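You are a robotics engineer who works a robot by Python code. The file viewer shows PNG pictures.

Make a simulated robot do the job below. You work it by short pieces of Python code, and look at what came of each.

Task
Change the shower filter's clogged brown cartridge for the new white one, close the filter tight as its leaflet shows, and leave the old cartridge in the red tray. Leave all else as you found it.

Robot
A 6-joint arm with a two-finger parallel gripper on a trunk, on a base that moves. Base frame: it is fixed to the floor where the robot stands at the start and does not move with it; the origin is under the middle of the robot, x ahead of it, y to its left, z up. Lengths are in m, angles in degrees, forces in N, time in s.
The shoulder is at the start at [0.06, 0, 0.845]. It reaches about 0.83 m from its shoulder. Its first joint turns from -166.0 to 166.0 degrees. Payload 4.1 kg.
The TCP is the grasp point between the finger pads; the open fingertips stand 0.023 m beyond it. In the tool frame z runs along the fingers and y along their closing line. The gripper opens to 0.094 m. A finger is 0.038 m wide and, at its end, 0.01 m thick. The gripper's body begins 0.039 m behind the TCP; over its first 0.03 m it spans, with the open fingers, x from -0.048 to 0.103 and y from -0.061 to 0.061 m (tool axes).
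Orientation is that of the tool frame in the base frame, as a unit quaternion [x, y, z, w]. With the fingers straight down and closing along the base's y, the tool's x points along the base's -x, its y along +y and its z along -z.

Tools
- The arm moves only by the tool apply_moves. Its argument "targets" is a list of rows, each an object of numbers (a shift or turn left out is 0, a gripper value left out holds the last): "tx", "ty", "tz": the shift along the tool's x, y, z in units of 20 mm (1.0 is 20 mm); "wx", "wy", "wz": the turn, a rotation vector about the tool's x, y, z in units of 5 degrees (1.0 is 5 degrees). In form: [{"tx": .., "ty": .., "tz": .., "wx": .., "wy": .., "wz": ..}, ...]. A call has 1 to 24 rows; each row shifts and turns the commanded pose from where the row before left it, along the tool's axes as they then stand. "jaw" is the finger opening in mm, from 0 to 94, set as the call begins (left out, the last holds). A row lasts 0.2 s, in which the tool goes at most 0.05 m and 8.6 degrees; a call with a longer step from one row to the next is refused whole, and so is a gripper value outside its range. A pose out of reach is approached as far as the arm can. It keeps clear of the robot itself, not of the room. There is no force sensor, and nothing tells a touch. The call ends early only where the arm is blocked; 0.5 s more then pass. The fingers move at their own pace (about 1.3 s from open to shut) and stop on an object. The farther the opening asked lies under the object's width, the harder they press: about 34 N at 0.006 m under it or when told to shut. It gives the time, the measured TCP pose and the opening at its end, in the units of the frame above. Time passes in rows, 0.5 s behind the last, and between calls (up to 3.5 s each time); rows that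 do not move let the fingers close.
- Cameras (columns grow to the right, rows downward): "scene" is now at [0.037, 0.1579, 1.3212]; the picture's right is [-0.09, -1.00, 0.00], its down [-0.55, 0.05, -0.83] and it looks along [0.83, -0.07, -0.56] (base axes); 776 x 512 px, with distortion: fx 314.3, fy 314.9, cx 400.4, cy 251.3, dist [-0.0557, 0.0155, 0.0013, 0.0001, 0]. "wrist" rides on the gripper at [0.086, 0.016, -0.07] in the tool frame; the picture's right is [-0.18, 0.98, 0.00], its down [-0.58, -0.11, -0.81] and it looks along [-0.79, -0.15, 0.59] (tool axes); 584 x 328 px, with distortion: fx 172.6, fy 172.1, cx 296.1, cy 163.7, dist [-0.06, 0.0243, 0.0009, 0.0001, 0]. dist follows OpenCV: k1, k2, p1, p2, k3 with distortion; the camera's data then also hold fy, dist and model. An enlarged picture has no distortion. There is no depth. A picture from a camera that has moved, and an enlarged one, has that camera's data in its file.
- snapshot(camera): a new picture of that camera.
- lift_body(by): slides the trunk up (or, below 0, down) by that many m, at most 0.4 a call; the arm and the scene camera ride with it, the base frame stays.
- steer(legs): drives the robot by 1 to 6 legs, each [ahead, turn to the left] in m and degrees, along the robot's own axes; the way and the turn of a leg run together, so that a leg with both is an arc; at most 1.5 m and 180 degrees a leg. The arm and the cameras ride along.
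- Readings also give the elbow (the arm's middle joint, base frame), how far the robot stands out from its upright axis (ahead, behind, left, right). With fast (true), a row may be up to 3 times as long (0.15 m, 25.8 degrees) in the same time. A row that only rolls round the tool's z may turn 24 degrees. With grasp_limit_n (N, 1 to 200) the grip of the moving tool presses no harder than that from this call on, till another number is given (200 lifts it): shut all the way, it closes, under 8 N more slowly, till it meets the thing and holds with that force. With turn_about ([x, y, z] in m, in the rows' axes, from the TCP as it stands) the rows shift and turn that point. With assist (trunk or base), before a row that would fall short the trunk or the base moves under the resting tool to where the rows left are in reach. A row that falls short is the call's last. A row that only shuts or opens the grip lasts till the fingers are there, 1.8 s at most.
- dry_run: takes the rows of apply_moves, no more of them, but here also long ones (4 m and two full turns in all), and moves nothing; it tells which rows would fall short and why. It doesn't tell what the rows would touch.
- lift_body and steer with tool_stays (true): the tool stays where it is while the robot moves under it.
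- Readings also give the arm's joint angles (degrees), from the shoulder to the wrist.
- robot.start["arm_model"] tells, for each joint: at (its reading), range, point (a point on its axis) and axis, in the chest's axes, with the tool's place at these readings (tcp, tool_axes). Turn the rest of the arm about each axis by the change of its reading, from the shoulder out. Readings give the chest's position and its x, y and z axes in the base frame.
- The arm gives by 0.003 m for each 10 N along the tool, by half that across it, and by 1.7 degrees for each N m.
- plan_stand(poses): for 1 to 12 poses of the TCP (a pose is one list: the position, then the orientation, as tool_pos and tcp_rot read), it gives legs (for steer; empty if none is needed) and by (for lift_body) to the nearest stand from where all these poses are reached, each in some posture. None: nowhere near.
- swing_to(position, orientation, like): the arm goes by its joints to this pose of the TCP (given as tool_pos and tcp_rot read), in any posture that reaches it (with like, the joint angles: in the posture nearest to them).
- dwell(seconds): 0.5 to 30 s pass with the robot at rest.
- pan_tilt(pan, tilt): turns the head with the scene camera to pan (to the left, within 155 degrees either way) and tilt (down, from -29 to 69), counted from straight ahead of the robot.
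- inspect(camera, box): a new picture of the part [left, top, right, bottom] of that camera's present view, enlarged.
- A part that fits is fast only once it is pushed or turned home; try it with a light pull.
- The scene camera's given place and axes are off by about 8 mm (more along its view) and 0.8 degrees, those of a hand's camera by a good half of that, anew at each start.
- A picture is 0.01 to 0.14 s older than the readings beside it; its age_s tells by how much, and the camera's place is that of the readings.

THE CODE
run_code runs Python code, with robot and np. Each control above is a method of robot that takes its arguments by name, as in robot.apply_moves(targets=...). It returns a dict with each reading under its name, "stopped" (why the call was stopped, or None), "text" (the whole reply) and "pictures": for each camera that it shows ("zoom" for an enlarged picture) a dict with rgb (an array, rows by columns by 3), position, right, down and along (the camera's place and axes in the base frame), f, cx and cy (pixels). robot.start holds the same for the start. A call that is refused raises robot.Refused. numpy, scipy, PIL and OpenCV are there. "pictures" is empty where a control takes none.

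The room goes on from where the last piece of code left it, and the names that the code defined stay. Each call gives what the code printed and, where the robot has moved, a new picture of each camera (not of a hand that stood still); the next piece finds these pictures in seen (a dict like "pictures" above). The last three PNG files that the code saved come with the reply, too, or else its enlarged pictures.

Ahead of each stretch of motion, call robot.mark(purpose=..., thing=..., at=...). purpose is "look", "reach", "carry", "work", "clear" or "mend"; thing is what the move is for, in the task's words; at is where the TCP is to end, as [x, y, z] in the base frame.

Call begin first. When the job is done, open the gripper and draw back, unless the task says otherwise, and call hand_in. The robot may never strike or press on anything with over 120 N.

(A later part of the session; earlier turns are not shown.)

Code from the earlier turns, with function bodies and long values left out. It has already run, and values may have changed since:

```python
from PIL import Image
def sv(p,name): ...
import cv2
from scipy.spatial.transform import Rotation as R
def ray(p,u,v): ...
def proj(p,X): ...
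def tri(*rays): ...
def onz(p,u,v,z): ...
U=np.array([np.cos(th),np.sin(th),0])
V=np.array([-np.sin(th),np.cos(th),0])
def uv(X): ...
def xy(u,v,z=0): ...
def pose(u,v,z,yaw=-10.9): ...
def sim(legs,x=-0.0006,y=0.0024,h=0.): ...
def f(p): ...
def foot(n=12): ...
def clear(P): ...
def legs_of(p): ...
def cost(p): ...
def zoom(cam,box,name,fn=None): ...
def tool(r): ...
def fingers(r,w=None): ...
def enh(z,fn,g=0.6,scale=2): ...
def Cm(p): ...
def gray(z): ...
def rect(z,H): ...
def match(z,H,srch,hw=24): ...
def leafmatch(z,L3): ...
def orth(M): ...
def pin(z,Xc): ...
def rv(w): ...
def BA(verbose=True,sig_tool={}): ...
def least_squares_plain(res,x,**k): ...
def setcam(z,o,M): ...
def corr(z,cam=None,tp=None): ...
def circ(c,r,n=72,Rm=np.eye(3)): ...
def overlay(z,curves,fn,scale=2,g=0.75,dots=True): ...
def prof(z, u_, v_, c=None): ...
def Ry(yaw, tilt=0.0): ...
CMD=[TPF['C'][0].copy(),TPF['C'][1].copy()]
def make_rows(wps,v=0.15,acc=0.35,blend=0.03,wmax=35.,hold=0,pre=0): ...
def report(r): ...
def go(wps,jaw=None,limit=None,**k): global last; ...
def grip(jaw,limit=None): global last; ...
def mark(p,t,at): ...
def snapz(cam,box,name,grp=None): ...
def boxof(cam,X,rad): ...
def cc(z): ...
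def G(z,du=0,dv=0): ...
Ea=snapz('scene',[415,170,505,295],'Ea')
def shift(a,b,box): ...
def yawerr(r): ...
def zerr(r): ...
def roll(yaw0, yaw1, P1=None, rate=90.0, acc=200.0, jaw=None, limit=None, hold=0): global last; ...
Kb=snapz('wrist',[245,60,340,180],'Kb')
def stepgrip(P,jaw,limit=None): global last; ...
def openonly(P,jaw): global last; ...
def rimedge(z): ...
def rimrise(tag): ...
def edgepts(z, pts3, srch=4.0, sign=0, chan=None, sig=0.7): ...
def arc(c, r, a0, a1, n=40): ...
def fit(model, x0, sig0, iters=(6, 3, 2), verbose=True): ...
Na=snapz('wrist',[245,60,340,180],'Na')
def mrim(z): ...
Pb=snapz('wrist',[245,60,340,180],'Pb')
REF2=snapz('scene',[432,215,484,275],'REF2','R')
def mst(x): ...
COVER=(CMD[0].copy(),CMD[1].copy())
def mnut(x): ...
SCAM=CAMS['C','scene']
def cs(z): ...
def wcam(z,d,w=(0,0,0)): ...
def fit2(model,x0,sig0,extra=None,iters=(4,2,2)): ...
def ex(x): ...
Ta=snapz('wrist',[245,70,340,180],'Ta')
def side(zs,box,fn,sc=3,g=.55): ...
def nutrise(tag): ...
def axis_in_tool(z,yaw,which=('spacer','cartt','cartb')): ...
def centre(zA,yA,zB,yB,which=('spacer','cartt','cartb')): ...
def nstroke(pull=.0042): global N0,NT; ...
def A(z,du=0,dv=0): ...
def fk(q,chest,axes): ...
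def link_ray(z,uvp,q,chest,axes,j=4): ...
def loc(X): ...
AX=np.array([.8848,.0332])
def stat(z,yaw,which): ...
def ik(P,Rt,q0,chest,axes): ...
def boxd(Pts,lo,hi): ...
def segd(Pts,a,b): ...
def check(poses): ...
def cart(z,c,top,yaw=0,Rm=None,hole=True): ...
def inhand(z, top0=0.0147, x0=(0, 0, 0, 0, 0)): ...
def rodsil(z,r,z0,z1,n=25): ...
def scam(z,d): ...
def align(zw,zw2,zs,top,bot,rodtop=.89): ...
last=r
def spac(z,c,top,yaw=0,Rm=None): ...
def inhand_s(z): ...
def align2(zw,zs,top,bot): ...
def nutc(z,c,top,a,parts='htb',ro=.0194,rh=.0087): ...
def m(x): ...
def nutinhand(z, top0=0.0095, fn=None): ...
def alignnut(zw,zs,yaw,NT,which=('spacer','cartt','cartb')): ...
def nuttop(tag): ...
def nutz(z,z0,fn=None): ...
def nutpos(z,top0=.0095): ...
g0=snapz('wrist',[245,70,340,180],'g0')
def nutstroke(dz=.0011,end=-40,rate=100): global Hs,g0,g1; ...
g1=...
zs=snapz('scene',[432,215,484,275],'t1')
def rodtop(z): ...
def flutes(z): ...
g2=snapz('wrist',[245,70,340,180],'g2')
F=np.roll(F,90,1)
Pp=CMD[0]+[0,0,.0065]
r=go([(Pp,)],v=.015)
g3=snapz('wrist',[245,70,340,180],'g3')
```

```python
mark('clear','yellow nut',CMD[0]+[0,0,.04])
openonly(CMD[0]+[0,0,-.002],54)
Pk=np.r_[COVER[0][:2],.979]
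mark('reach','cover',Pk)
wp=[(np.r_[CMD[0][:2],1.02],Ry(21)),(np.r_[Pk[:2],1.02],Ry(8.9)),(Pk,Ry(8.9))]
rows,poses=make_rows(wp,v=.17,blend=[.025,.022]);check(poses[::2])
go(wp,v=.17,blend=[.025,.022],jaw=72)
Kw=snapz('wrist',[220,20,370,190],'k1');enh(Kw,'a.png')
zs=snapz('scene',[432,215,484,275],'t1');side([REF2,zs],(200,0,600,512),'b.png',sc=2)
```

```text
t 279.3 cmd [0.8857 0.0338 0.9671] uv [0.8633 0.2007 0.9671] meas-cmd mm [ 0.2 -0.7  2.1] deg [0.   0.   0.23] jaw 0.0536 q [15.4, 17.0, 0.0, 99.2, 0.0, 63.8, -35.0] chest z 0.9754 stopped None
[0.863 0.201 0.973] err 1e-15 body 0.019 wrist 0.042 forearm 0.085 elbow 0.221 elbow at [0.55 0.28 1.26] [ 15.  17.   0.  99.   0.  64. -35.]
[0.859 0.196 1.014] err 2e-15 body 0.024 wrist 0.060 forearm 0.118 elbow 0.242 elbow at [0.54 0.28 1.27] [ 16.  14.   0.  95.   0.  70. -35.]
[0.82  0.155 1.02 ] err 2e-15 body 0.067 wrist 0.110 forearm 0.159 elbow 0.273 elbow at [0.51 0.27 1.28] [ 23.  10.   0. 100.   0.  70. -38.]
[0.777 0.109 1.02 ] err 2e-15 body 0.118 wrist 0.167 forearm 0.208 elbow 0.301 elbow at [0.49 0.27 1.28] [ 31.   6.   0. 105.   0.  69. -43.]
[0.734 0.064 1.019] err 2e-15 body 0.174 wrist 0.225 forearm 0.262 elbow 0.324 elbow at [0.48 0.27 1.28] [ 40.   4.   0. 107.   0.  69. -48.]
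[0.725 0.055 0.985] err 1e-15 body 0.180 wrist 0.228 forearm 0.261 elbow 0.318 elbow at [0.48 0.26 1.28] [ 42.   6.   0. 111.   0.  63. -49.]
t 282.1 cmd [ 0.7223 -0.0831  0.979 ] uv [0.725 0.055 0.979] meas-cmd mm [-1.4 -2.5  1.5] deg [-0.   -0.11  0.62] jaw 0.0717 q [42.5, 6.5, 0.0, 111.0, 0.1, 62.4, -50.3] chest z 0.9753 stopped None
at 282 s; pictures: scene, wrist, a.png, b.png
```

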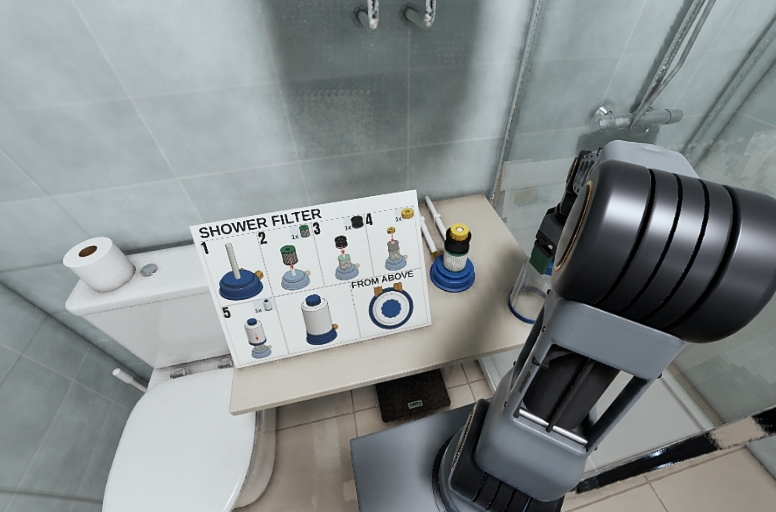

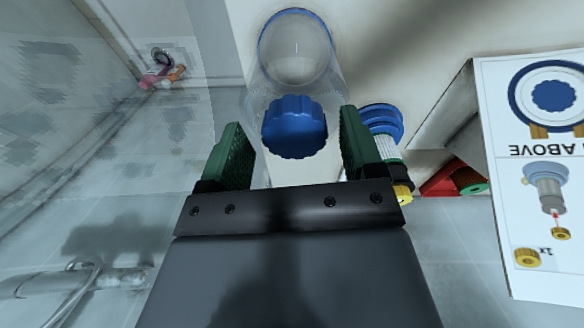

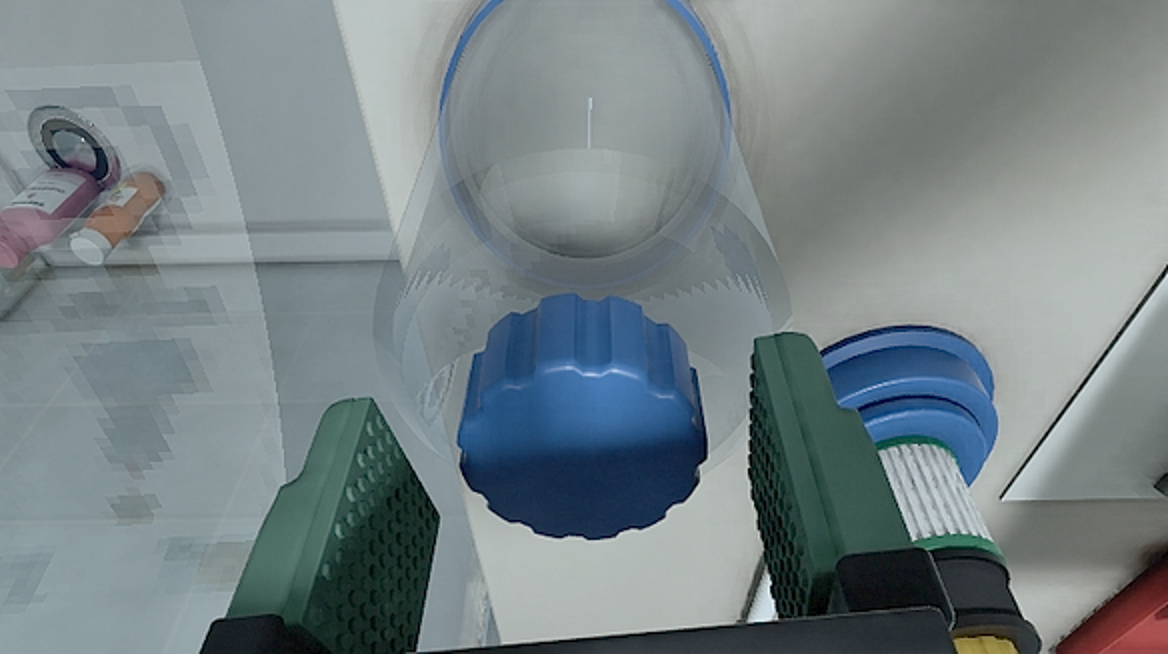

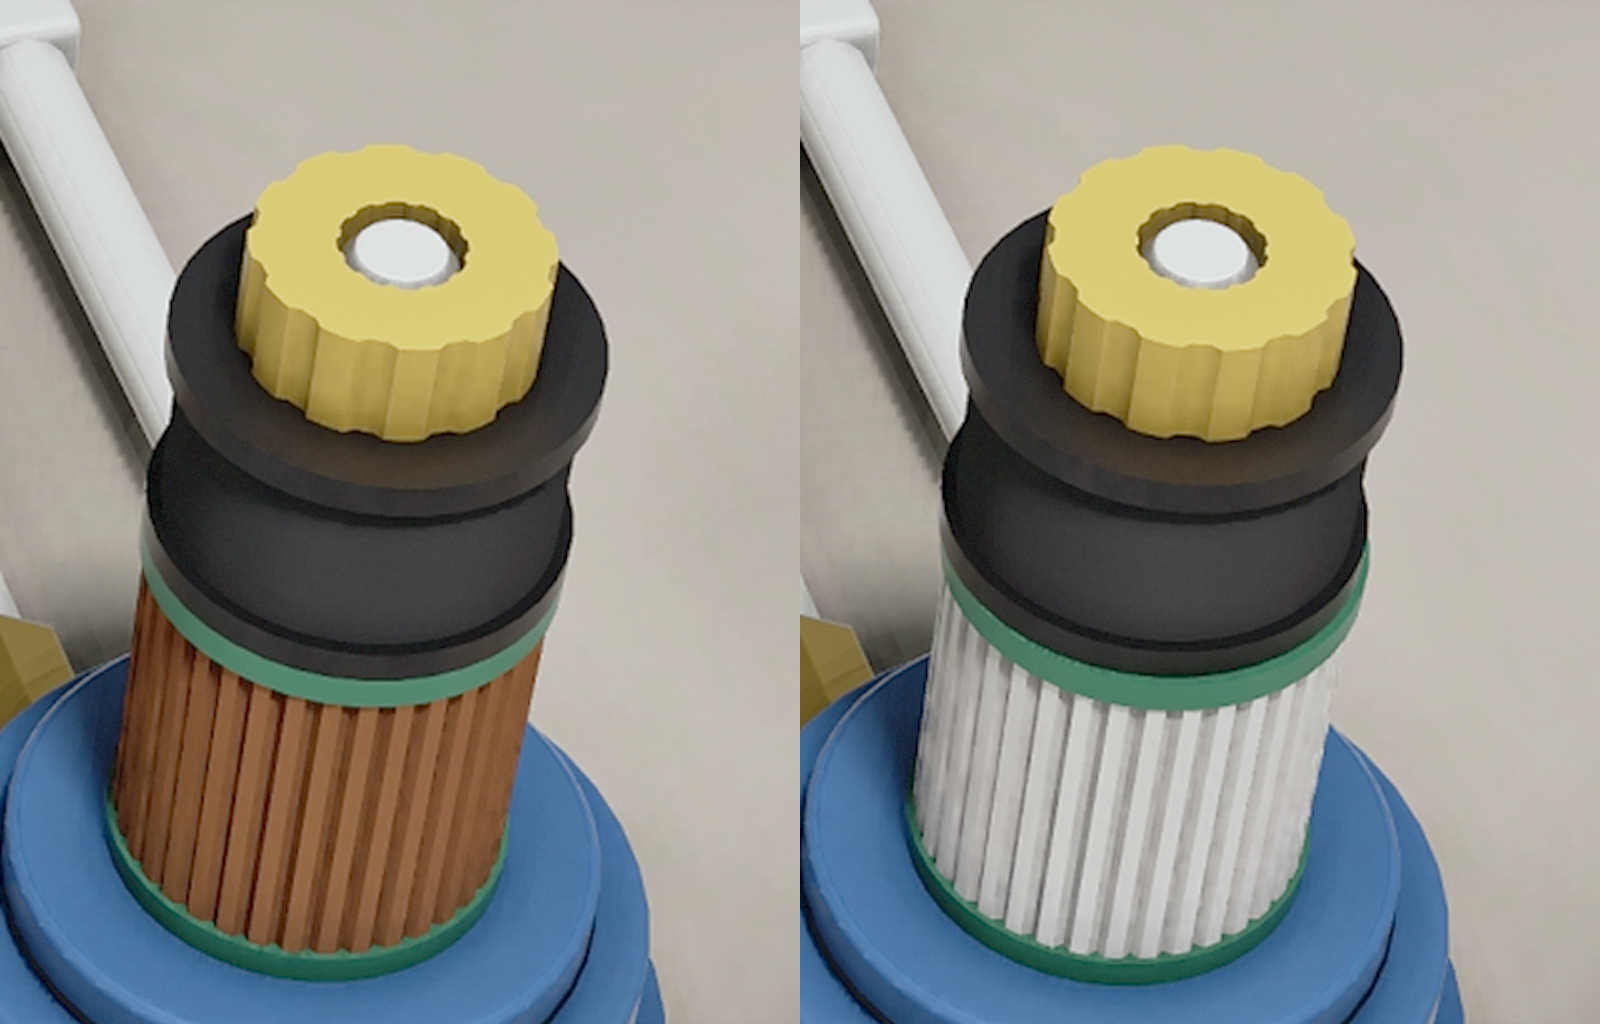

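```python
def virt(z):
    zz=dict(z);zz['tp']=(np.zeros(3),Ry(0));return wcam(zz,np.zeros(3))
def knobc(w,c,top,rk,hk):
    return [(w,arc([c[0],c[1],top-.001],rk,-65,65,70)),(w,arc([c[0],c[1],top-hk],rk,125,235,60))]
Kw2=snapz('wrist',[245,60,340,180],'k2');Kw3=snapz('wrist',[240,0,350,130],'k3')
side([Kb,Na,Pb,Kw2],(160,0,420,327),'b.png',sc=1)
w=virt(Kw3)
# rim on the shelf
zr=.8-CMD[0][2]-.0015
xr=fit2(lambda x:[(w,arc([x[0],x[1],x[2]],.05,95,265,70))],[0,0,zr],np.array([.004,.004,.001]),iters=(8,4,2))
print('rim',(xr*1e3).round(2))
overlay(w,[arc([xr[0],xr[1],xr[2]],.05,0,360,70)]+[c for _,c in knobc(w,[0,0],-.018,.0255,.02)],'a.png',g=.6)
w2=virt(Kw2);overlay(w2,[c for _,c in knobc(w2,[0,0],-.018,.0255,.02)],'c.png',g=.6)
```

```text
rim [   2.47    0.84 -180.27]
at 282 s; pictures: b.png, a.png, c.png
```

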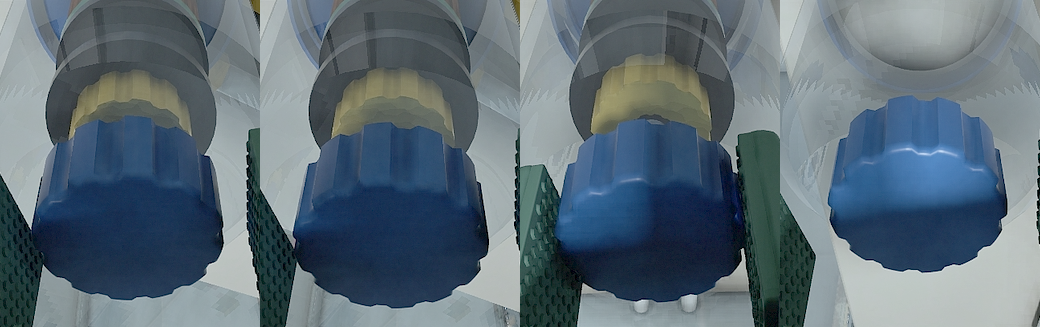

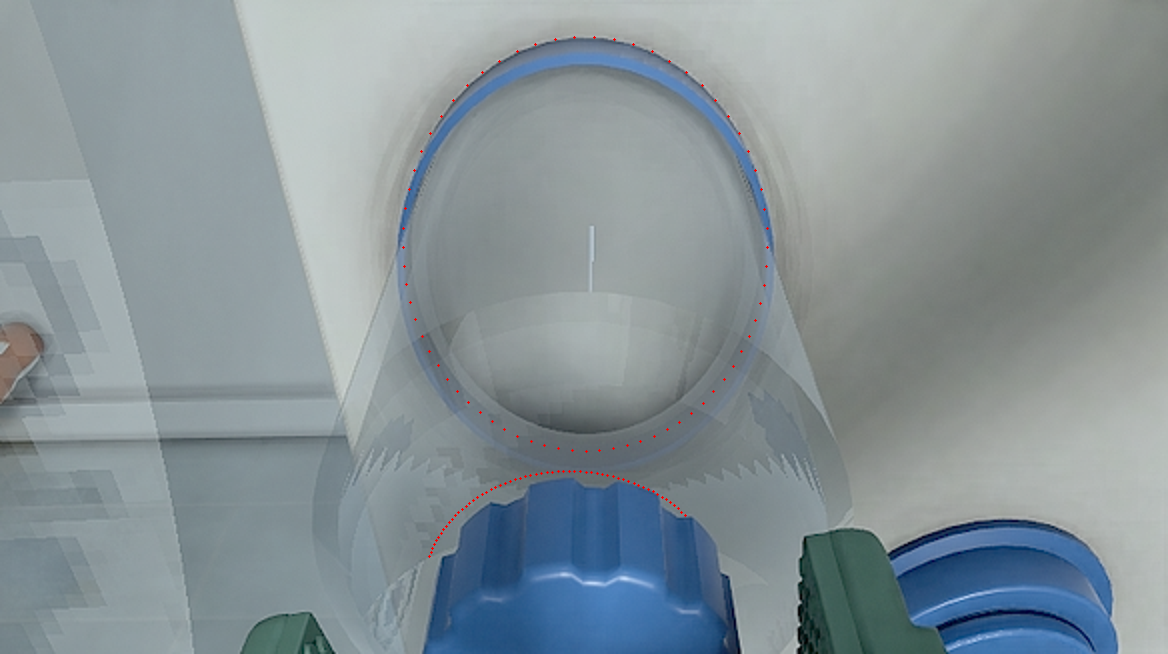

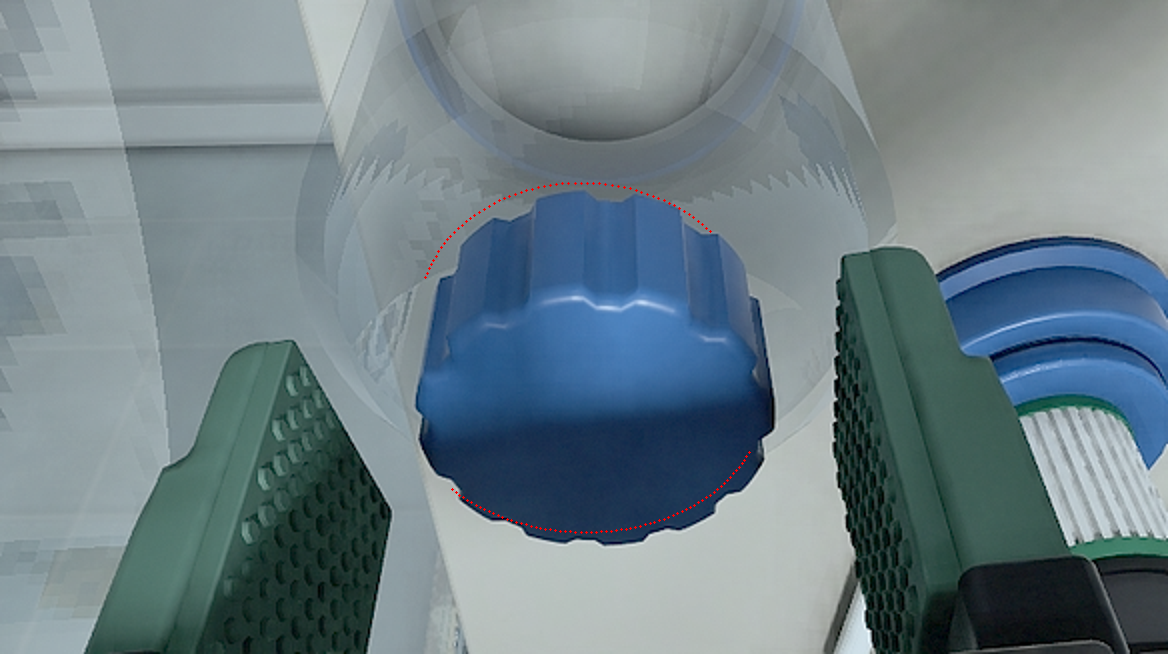

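```python
def knobfit(z,top0,fn=None,sig=.0007,c0=(0,0)):
    w=virt(z)
    m=lambda x:knobc(w,x[:2],x[2],x[3],x[4])
    x=fit2(m,[c0[0],c0[1],top0,.0255,.02],np.array([.004,.004,sig,.0004,.0006]),iters=(8,4,2,2))
    if fn: overlay(w,[c for _,c in m(x)],fn,g=.6)
    print('knob in tool',(x*1e3).round(2));return x
xk=knobfit(Kw2,-.018,'a.png',c0=(.0015,.0005))
for z in (Kb,Na,Pb): knobfit(z,-.006,'b.png',sig=.002)
```

```text
knob in tool [  2.17   0.91 -17.31  26.02  20.84]
knob in tool [-1.8  -0.06 -3.56 25.63 20.7 ]
knob in tool [-0.73  0.57 -2.02 25.94 20.25]
knob in tool [-0.88  0.38 -3.16 25.64 20.73]
at 282 s; pictures: a.png, b.png
```

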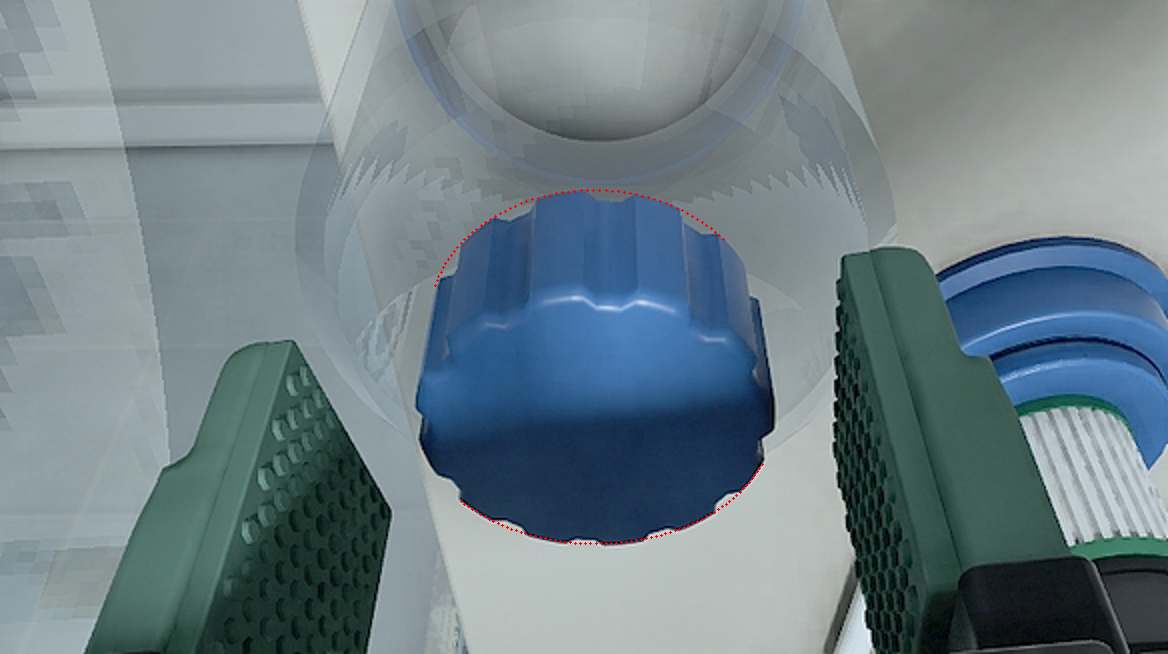

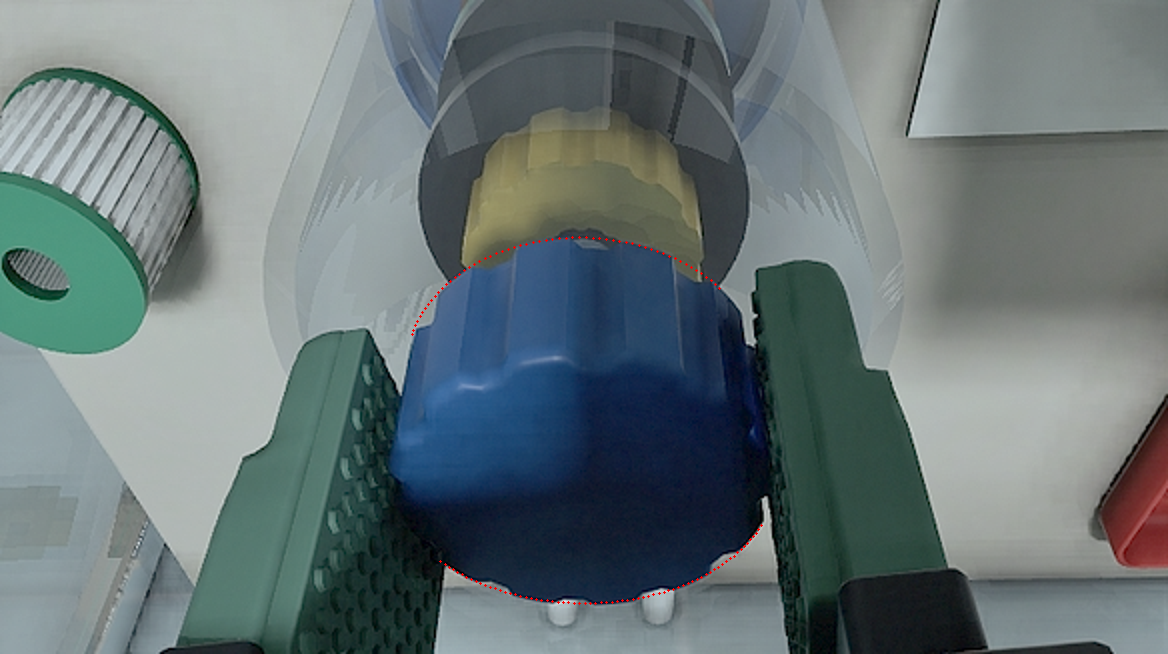

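```python
Pg=CMD[0]+CMD[1]@Ry(0).T@np.array([xk[0],xk[1],-.012])
mark('reach','cover',Pg)
go([(Pg,)],v=.03,jaw=64);grip(0)
Kg=snapz('wrist',[245,60,340,180],'k2');Kg3=snapz('wrist',[240,0,350,130],'k3')
xk=knobfit(Kg,-.005,'a.png',sig=.0015)
w=virt(Kg3);zr=xk[2]-.163
xr=fit2(lambda x:[(w,arc([x[0],x[1],x[2]],.05,95,265,70))],[0,0,zr],np.array([.004,.004,.0005]),iters=(8,4,2))
print('rim',(xr*1e3).round(2));overlay(w,[arc(xr,.05,0,360,70)],'b.png',g=.6)
```

```text
t 282.9 cmd [ 0.7243 -0.0818  0.967 ] uv [0.7267 0.0566 0.967 ] meas-cmd mm [ 0.4 -1.5  0.6] deg [-0.   -0.11  0.62] jaw 0.0637 q [41.9, 7.5, 0.0, 112.0, 0.1, 60.4, -49.7] chest z 0.9753 stopped None
t 284.3 cmd [ 0.7243 -0.0818  0.967 ] uv [0.7267 0.0566 0.967 ] meas-cmd mm [ 0.2 -1.8  0.7] deg [-0.   -0.11  0.62] jaw 0.0502 q [42.0, 7.5, 0.0, 112.0, 0.2, 60.4, -49.8] chest z 0.9753 stopped None
knob in tool [-1.46  0.02 -4.65 25.67 19.88]
rim [  -1.42   -0.35 -167.59]
at 284 s; pictures: scene, wrist, a.png, b.png
```

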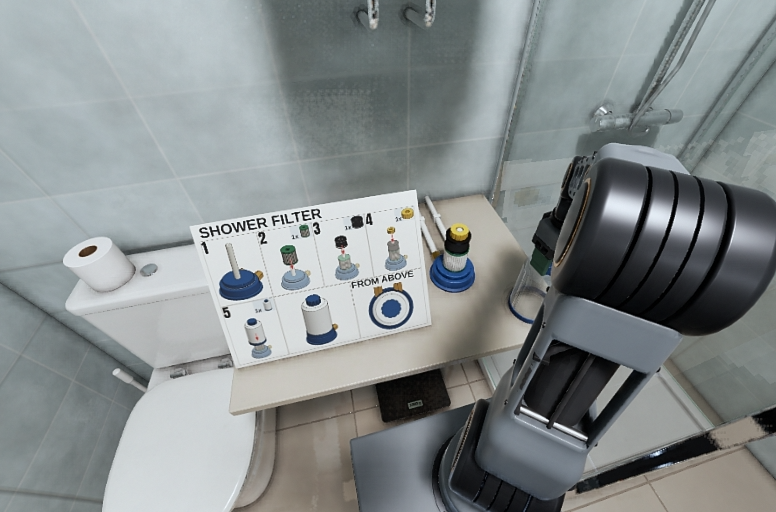

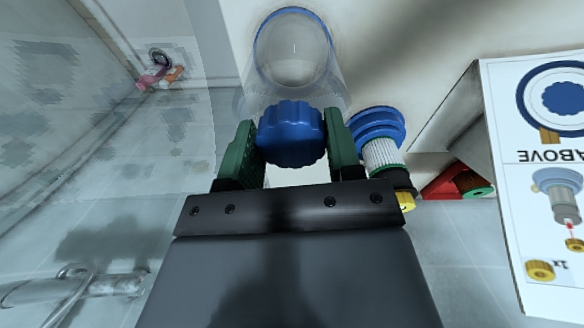

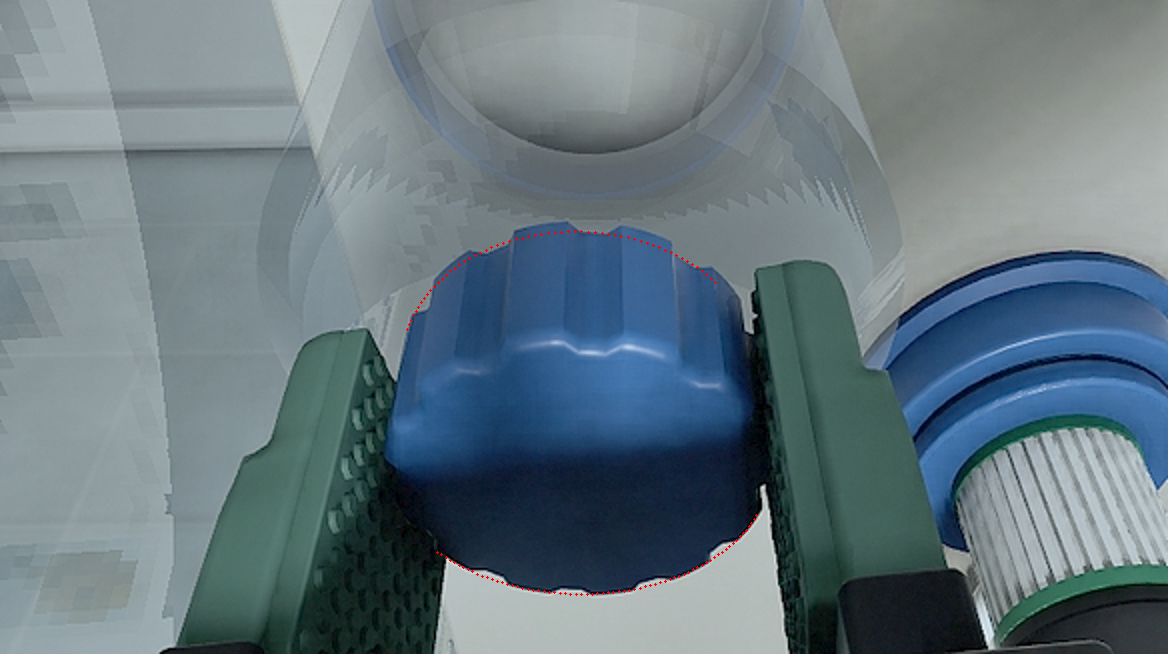

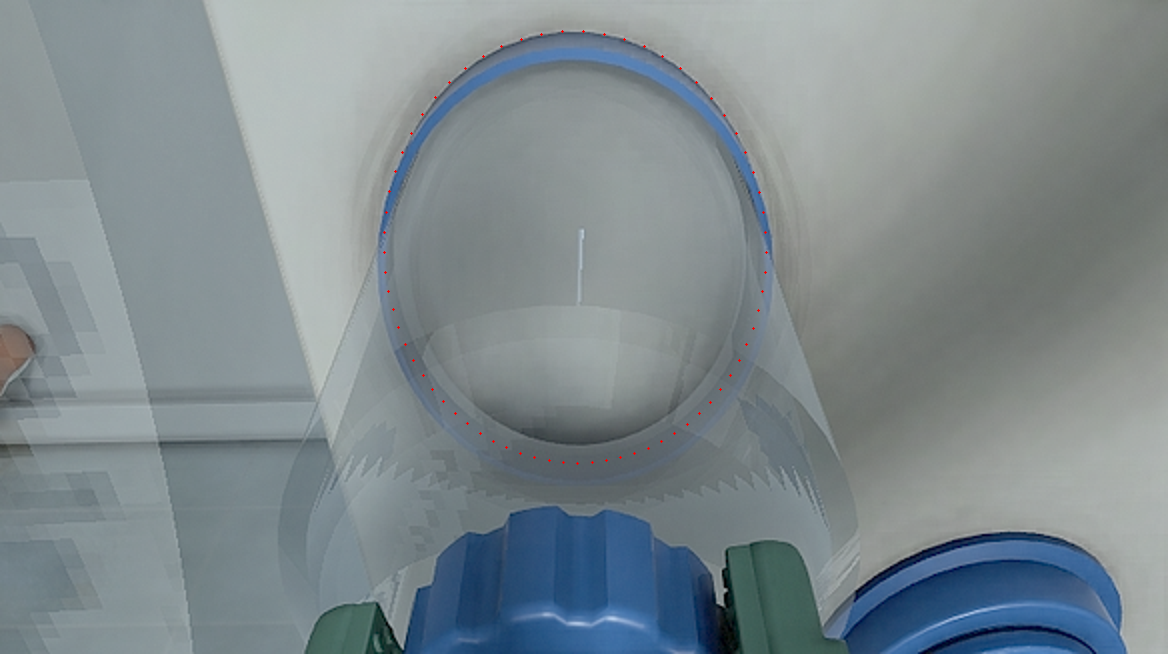

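```python
CT=np.array([-.0014,-.0003,-.1676])
Rc=Ry(154)@Ry(0).T
Ph=np.r_[AX-(Rc@CT)[:2]+[.0010,.0007],1.019]
wp=[(np.r_[CMD[0][:2],1.03],Ry(8.9)),(xy(.755,.085,1.158),Ry(45)),(np.r_[Ph[:2],1.16],Ry(100)),(Ph,Ry(154))]
kw=dict(v=.13,wmax=42,blend=[.03,.05,.02])
rows,poses=make_rows(wp,**kw);print(len(rows));check(poses[::2]+poses[-1:])
for P,Rt in poses: print(uv(P).round(3),'rim z %.3f'%(P[2]-.1676),'dist %.3f'%np.linalg.norm(P[:2]-AX), round(float(np.degrees(R.from_matrix(Rt@Ry(0).T).as_rotvec()[2])),1))
print(robot.dry_run(targets=rows[:24])['text'])
```

```text
23
[0.727 0.057 0.974] err 7e-15 body 0.176 wrist 0.223 forearm 0.255 elbow 0.313 elbow at [0.49 0.26 1.28] [ 42.   7.   0. 112.   0.  61. -49.]
[0.727 0.057 1.019] err 1e-15 body 0.182 wrist 0.234 forearm 0.270 elbow 0.328 elbow at [0.48 0.27 1.28] [ 42.   4.   0. 107.   0.  69. -49.]
[0.735 0.065 1.068] err 1e-15 body 0.184 wrist 0.239 forearm 0.284 elbow 0.338 elbow at [0.47 0.27 1.29] [ 40.   3.   0. 100.   0.  77. -58.]
[0.746 0.076 1.116] err 2e-15 body 0.190 wrist 0.247 forearm 0.302 elbow 0.345 elbow at [0.47 0.27 1.29] [ 38.   3.   0.  92.   0.  85. -69.]
[0.763 0.094 1.149] err 2e-15 body 0.191 wrist 0.246 forearm 0.307 elbow 0.343 elbow at [0.48 0.27 1.28] [ 34.   4.   0.  85.   0.  91. -80.]
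[0.791 0.124 1.159] err 1e-15 body 0.161 wrist 0.223 forearm 0.289 elbow 0.329 elbow at [0.49 0.27 1.28] [ 28.   6.   0.  81.   0.  93. -90.]
[0.823 0.159 1.159] err 2e-15 body 0.119 wrist 0.194 forearm 0.266 elbow 0.310 elbow at [0.51 0.28 1.28] [  22.    9.    0.   77.    0.   94. -100.]
[0.854 0.192 1.159] err 2e-15 body 0.085 wrist 0.171 forearm 0.247 elbow 0.287 elbow at [0.53 0.28 1.27] [  17.   13.    0.   72.    0.   95. -111.]
[0.862 0.201 1.127] err 3e-15 body 0.047 wrist 0.137 forearm 0.214 elbow 0.275 elbow at [0.53 0.28 1.27] [  15.   13.    0.   78.    0.   89. -126.]
[0.862 0.201 1.084] err 2e-15 body 0.018 wrist 0.102 forearm 0.175 elbow 0.264 elbow at [0.53 0.28 1.27] [  15.   13.    0.   85.    0.   82. -143.]
[0.862 0.201 1.041] err 1e-15 body 0.016 wrist 0.071 forearm 0.137 elbow 0.251 elbow at [0.54 0.28 1.27] [  15.   14.    0.   91.    0.   75. -159.]
[0.862 0.201 1.019] err 2e-15 body 0.017 wrist 0.058 forearm 0.119 elbow 0.242 elbow at [0.54 0.28 1.27] [  15.   14.    0.   94.    0.   71. -168.]
[0.862 0.201 1.019] err 2e-15 body 0.017 wrist 0.058 forearm 0.119 elbow 0.242 elbow at [0.54 0.28 1.27] [  15.   14.    0.   94.    0.   71. -168.]
[0.727 0.057 0.974] rim z 0.806 dist 0.197 8.9
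[0.727 0.057 0.994] rim z 0.826 dist 0.197 8.9
[0.727 0.057 1.019] rim z 0.851 dist 0.197 8.9
[0.73  0.06  1.043] rim z 0.876 dist 0.193 12.7
[0.735 0.065 1.068] rim z 0.900 dist 0.186 19.5
[0.74  0.07  1.092] rim z 0.924 dist 0.178 26.4
[0.746 0.076 1.116] rim z 0.948 dist 0.170 33.2
[0.753 0.083 1.136] rim z 0.968 dist 0.160 40.0
[0.763 0.094 1.149] rim z 0.982 dist 0.145 47.2
[0.776 0.108 1.157] rim z 0.989 dist 0.127 55.4
[0.791 0.124 1.159] rim z 0.991 dist 0.104 63.6
[0.807 0.141 1.159] rim z 0.991 dist 0.081 71.7
[0.823 0.159 1.159] rim z 0.992 dist 0.057 79.9
[0.839 0.176 1.16 ] rim z 0.992 dist 0.034 88.1
[0.854 0.192 1.159] rim z 0.991 dist 0.011 96.3
[0.862 0.201 1.148] rim z 0.980 dist 0.001 104.5
[0.862 0.201 1.127] rim z 0.959 dist 0.001 112.7
[0.862 0.201 1.106] rim z 0.938 dist 0.001 120.9
[0.862 0.201 1.084] rim z 0.917 dist 0.001 129.1
[0.862 0.201 1.063] rim z 0.895 dist 0.001 137.2
[0.862 0.201 1.041] rim z 0.874 dist 0.001 145.4
[0.862 0.201 1.025] rim z 0.857 dist 0.001 151.9
[0.862 0.201 1.019] rim z 0.851 dist 0.001 154.0
every row is in reach
at 284 s; pictures: scene, wrist
```

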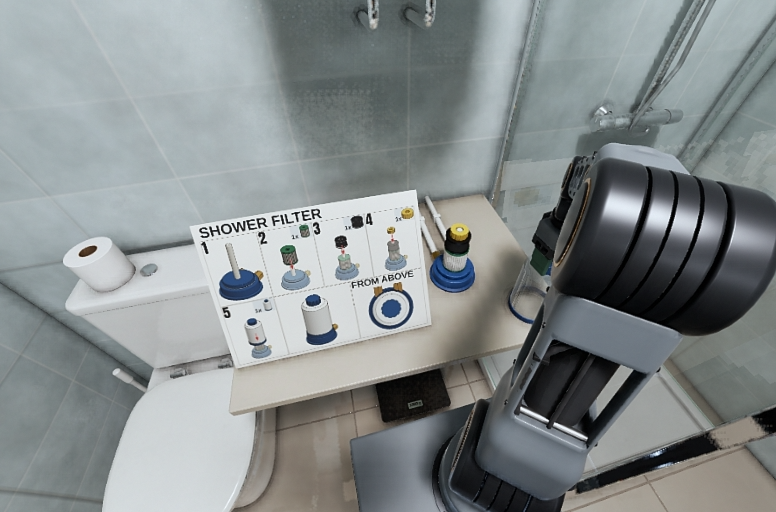

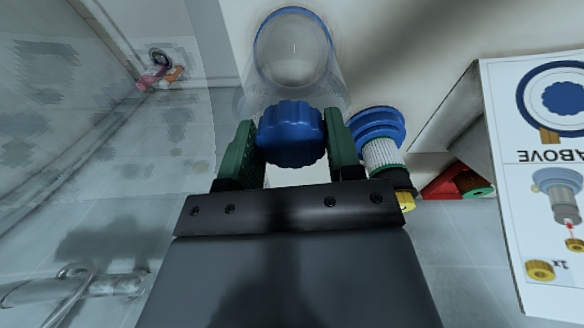

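```python
mark('carry','cover',Ph)
go(wp,**kw)
Cw=snapz('wrist',[240,0,350,130],'c1');Ck=snapz('wrist',[245,60,340,180],'c2');Cs=snapz('scene',[415,170,505,295],'c3');Cs2=snapz('scene',[420,245,490,300],'c4')
enh(Cw,'a.png');enh(Cs2,'b.png',g=.75);enh(Cs,'c.png',g=.75,scale=1)
print('knob',shift(Kg,Ck,(230,110,360,200)))
```

```text
t 289.4 cmd [0.8844 0.0342 1.019 ] uv [0.862  0.2009 1.019 ] meas-cmd mm [-0.6  0.4  0.6] deg [-0.14 -0.07  0.68] jaw 0.0502 q [15.2, 14.3, 0.0, 94.2, 0.0, 71.4, -168.1] chest z 0.9753 stopped None
knob [ 0.04 -0.08  0.46]
at 289 s; pictures: scene, wrist, a.png, b.png, c.png
```

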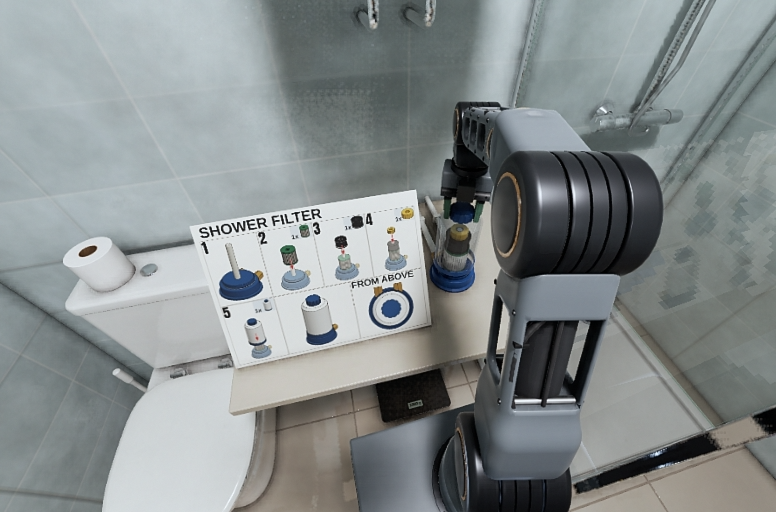

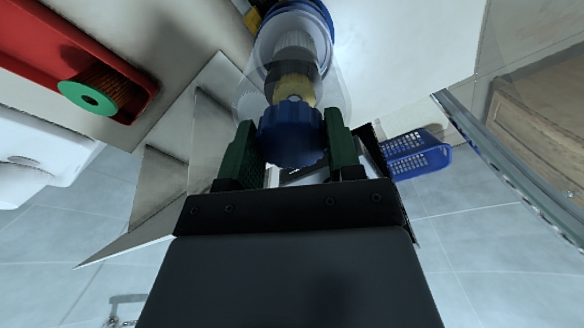

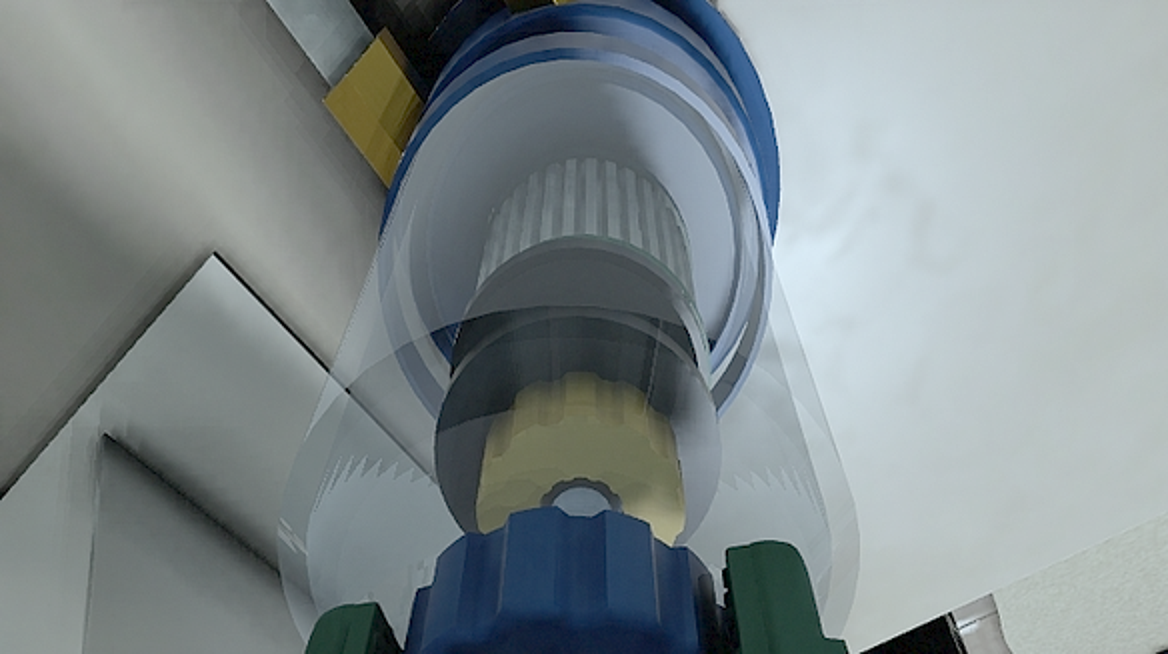

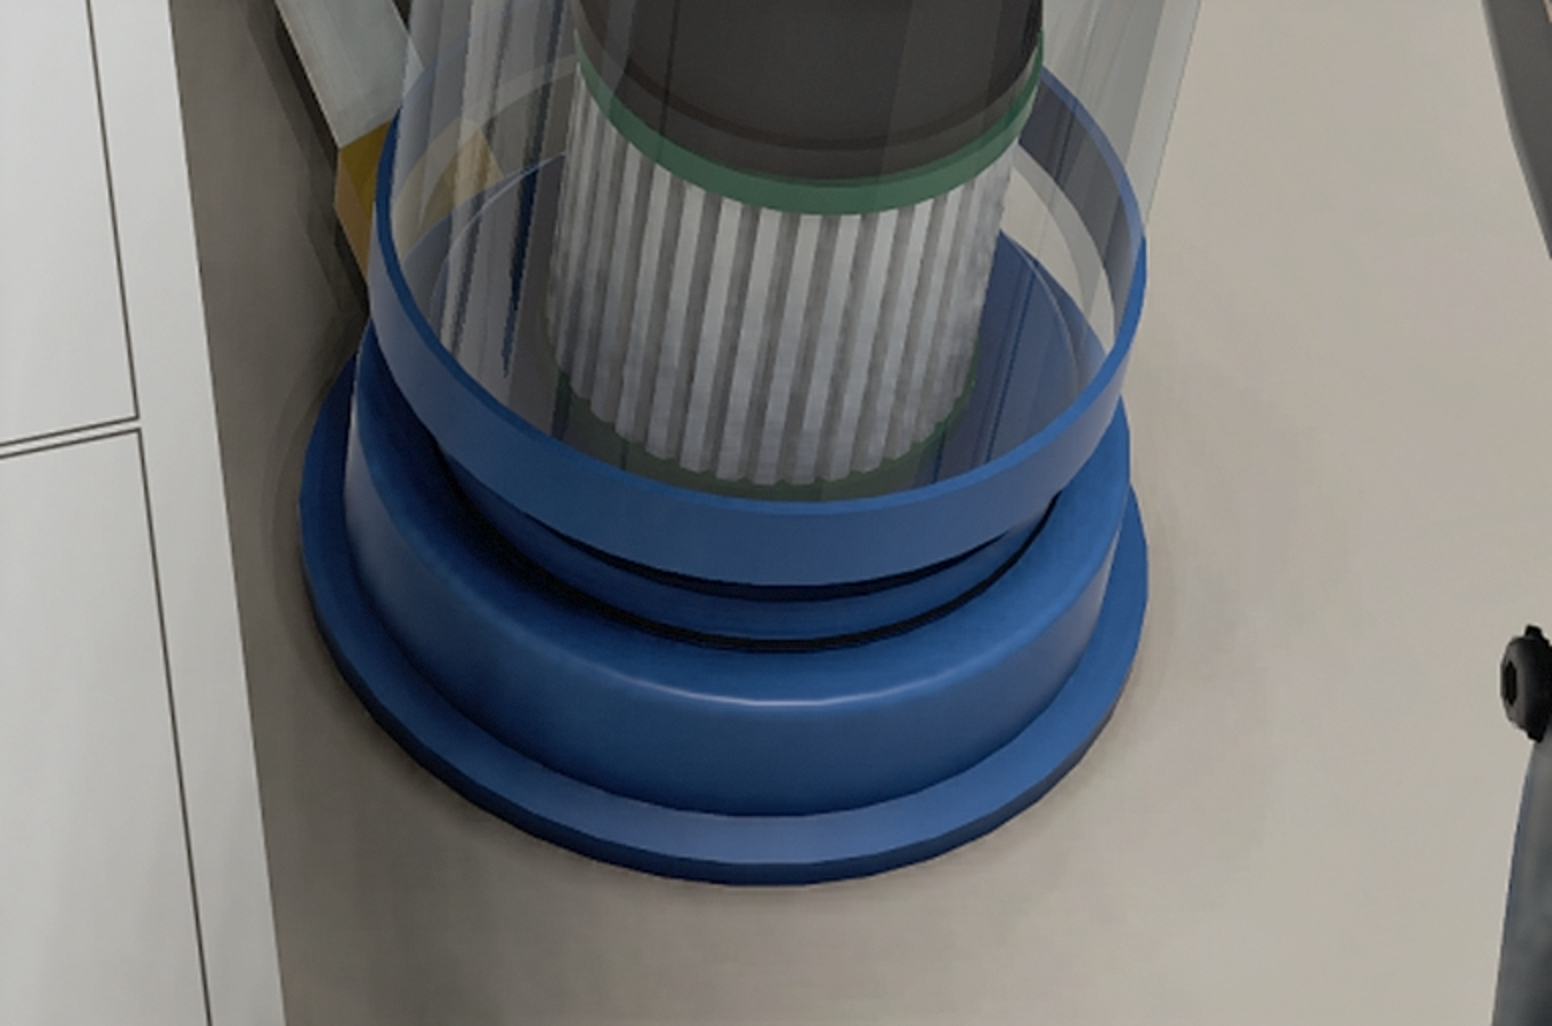

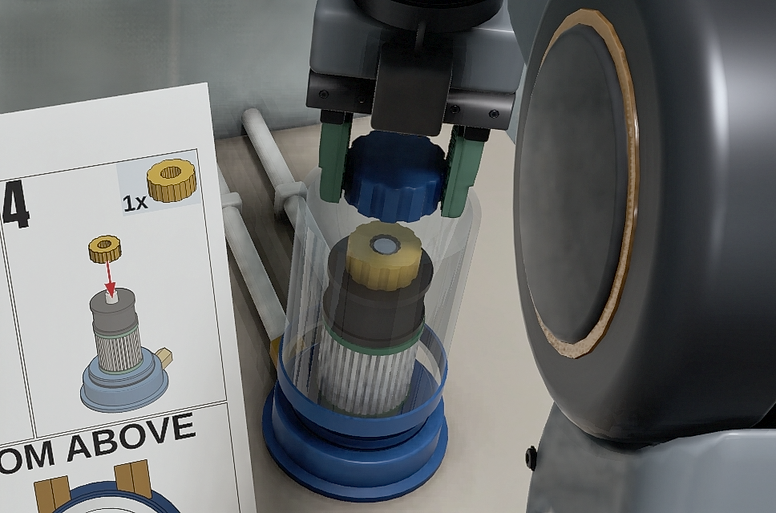

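```python
def rimfit(zs,z0,fn='b.png',sz=.0007):
    c=lambda h:[*AX,h]
    def m(x):
        s=setcam(zs,SCAM[0]+x[3:6],SCAM[1]);C=np.r_[AX+x[:2],x[2]]
        return [(s,arc(c(.8001),.0578,70,235)),(s,arc(C,.05,85,225,60)),(s,arc(C+[0,0,.012],.05,30,80,25)),(s,arc(C+[0,0,.012],.05,230,290,25))]
    x=fit2(m,[0,0,z0,0,0,0],np.array([.004,.004,sz,.001,.001,.001]),iters=(10,5,3,2))
    mm=m(x);overlay(mm[0][0],[c for _,c in mm],fn,g=.7);print('rim offset mm',(x[:2]*1e3).round(2),'above seat',round((x[2]-.8298)*1e3,2),(x[3:]*1e3).round(2));return x
xs=rimfit(Cs2,.852)
Rc=CMD[1]@Ry(0).T
def m(x):
    w=wcam(Cw,x[:3],x[3:6]);c=lambda h:[*AX,h]
    return stat(w,154,['spacer','rod','capl'])+[(w,arc(c(.8001),.0578,240,295))]
d0=np.array(last['tool_pos'])-CMD[0];w0=R.from_matrix(tool(last)[1].as_matrix()@CMD[1].T).as_rotvec()
x=fit2(m,[*d0,*w0],np.array([.0015,.0015,.001,.003,.003,.003]),iters=(5,3,2))
B=CMD[0]+x[:3]+rv(x[3:6])@Rc@CT;print((x*1e3).round(2),'rim by wrist',((B-[*AX,.8298])*1e3).round(2))
mm=m(x);overlay(mm[0][0],[c for _,c in mm]+[arc(B,.05,0,360,70)],'a.png',g=.6)
```

```text
rim offset mm [1.25 1.28] above seat 22.29 [ 0.43 -0.26  0.09]
[ 0.6   0.21 -0.57 -1.27 -4.88 11.89] rim by wrist [ 2.42  0.72 21.03]
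at 289 s; pictures: b.png, a.png
```

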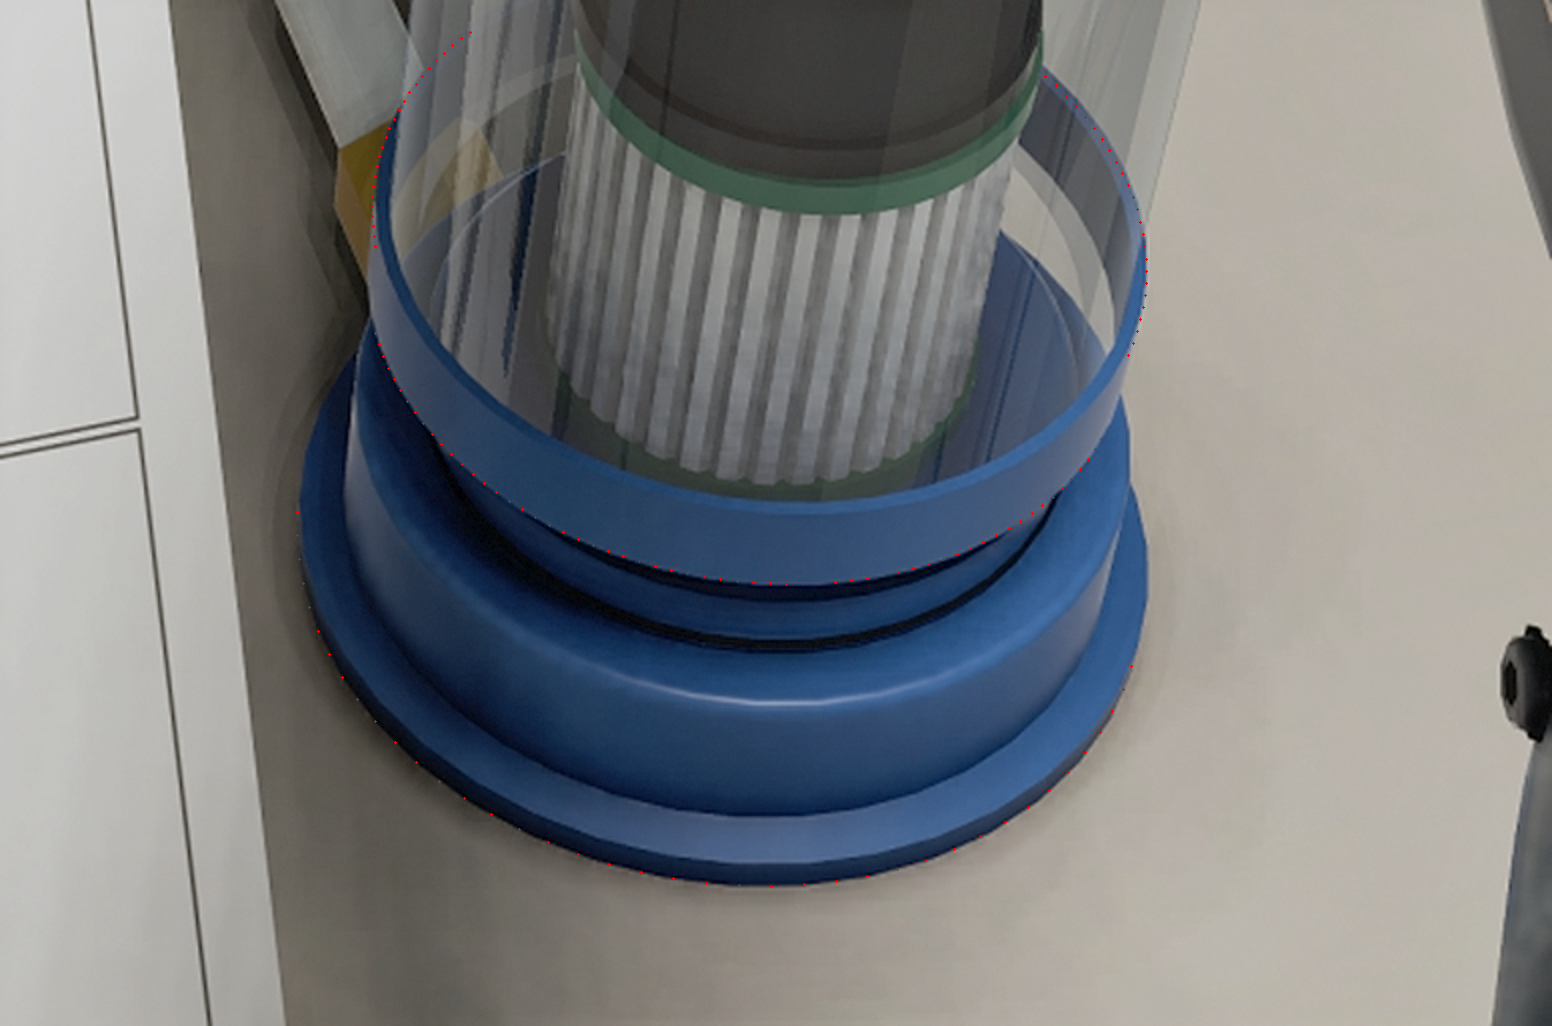

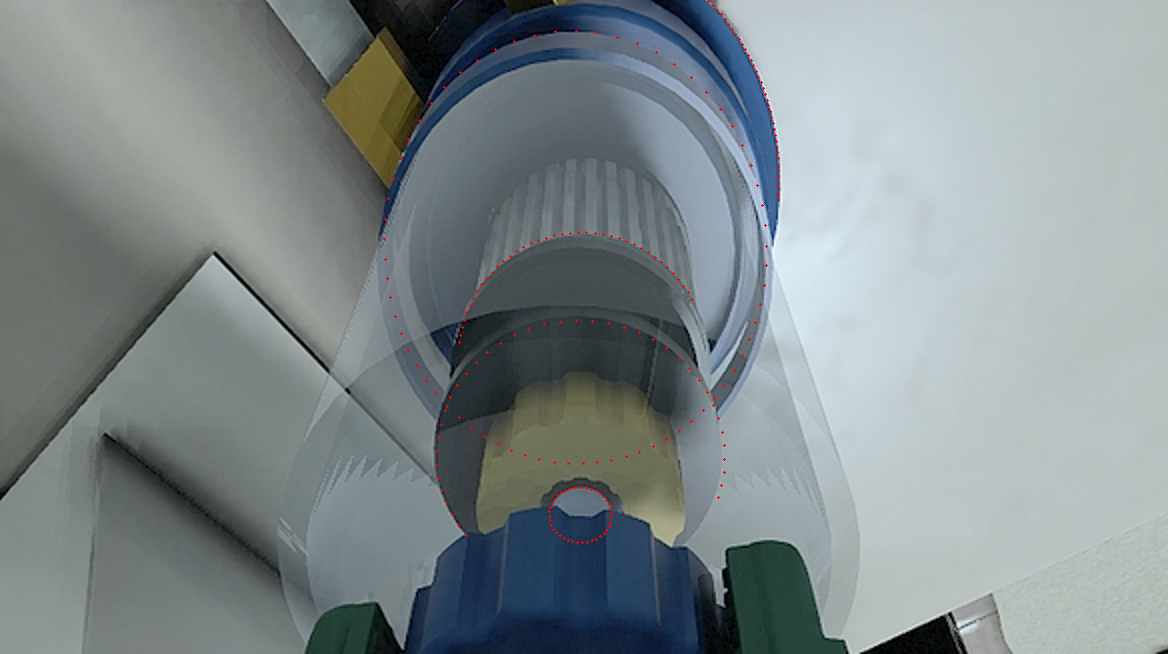

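```python
Pn=CMD[0]-[.0014,.0010,0]
P1=np.r_[Pn[:2],1.0135];P2=np.r_[Pn[:2],1.0015]
mark('carry','cover',P2)
go([(P1,),(P2,)],v=.02,blend=.002)
Ck=snapz('wrist',[245,60,340,180],'c2');Cs2=snapz('scene',[420,245,490,300],'c4')
print('knob',shift(Kg,Ck,(230,110,360,200)))
xs=rimfit(Cs2,last['tool_pos'][2]-.1676)
Cs=rimrise('c3');side([Ea,Cs],(230,60,540,512),'a.png',sc=2,g=.75)
```

```text
t 290.6 cmd [0.883  0.0332 1.0015] uv [0.8608 0.1996 1.0015] meas-cmd mm [-0.   0.5  3.9] deg [ 0.11 -0.4   0.54] jaw 0.0504 q [15.7, 14.6, 0.0, 96.3, 0.4, 68.8, -168.5] chest z 0.9754 stopped None
knob [-0.05 -1.19  0.36]
rim offset mm [-0.98  0.59] above seat 8.07 [ 0.99  0.49 -0.02]
rim rise mm 6.3
at 291 s; pictures: scene, wrist, b.png, a.png
```

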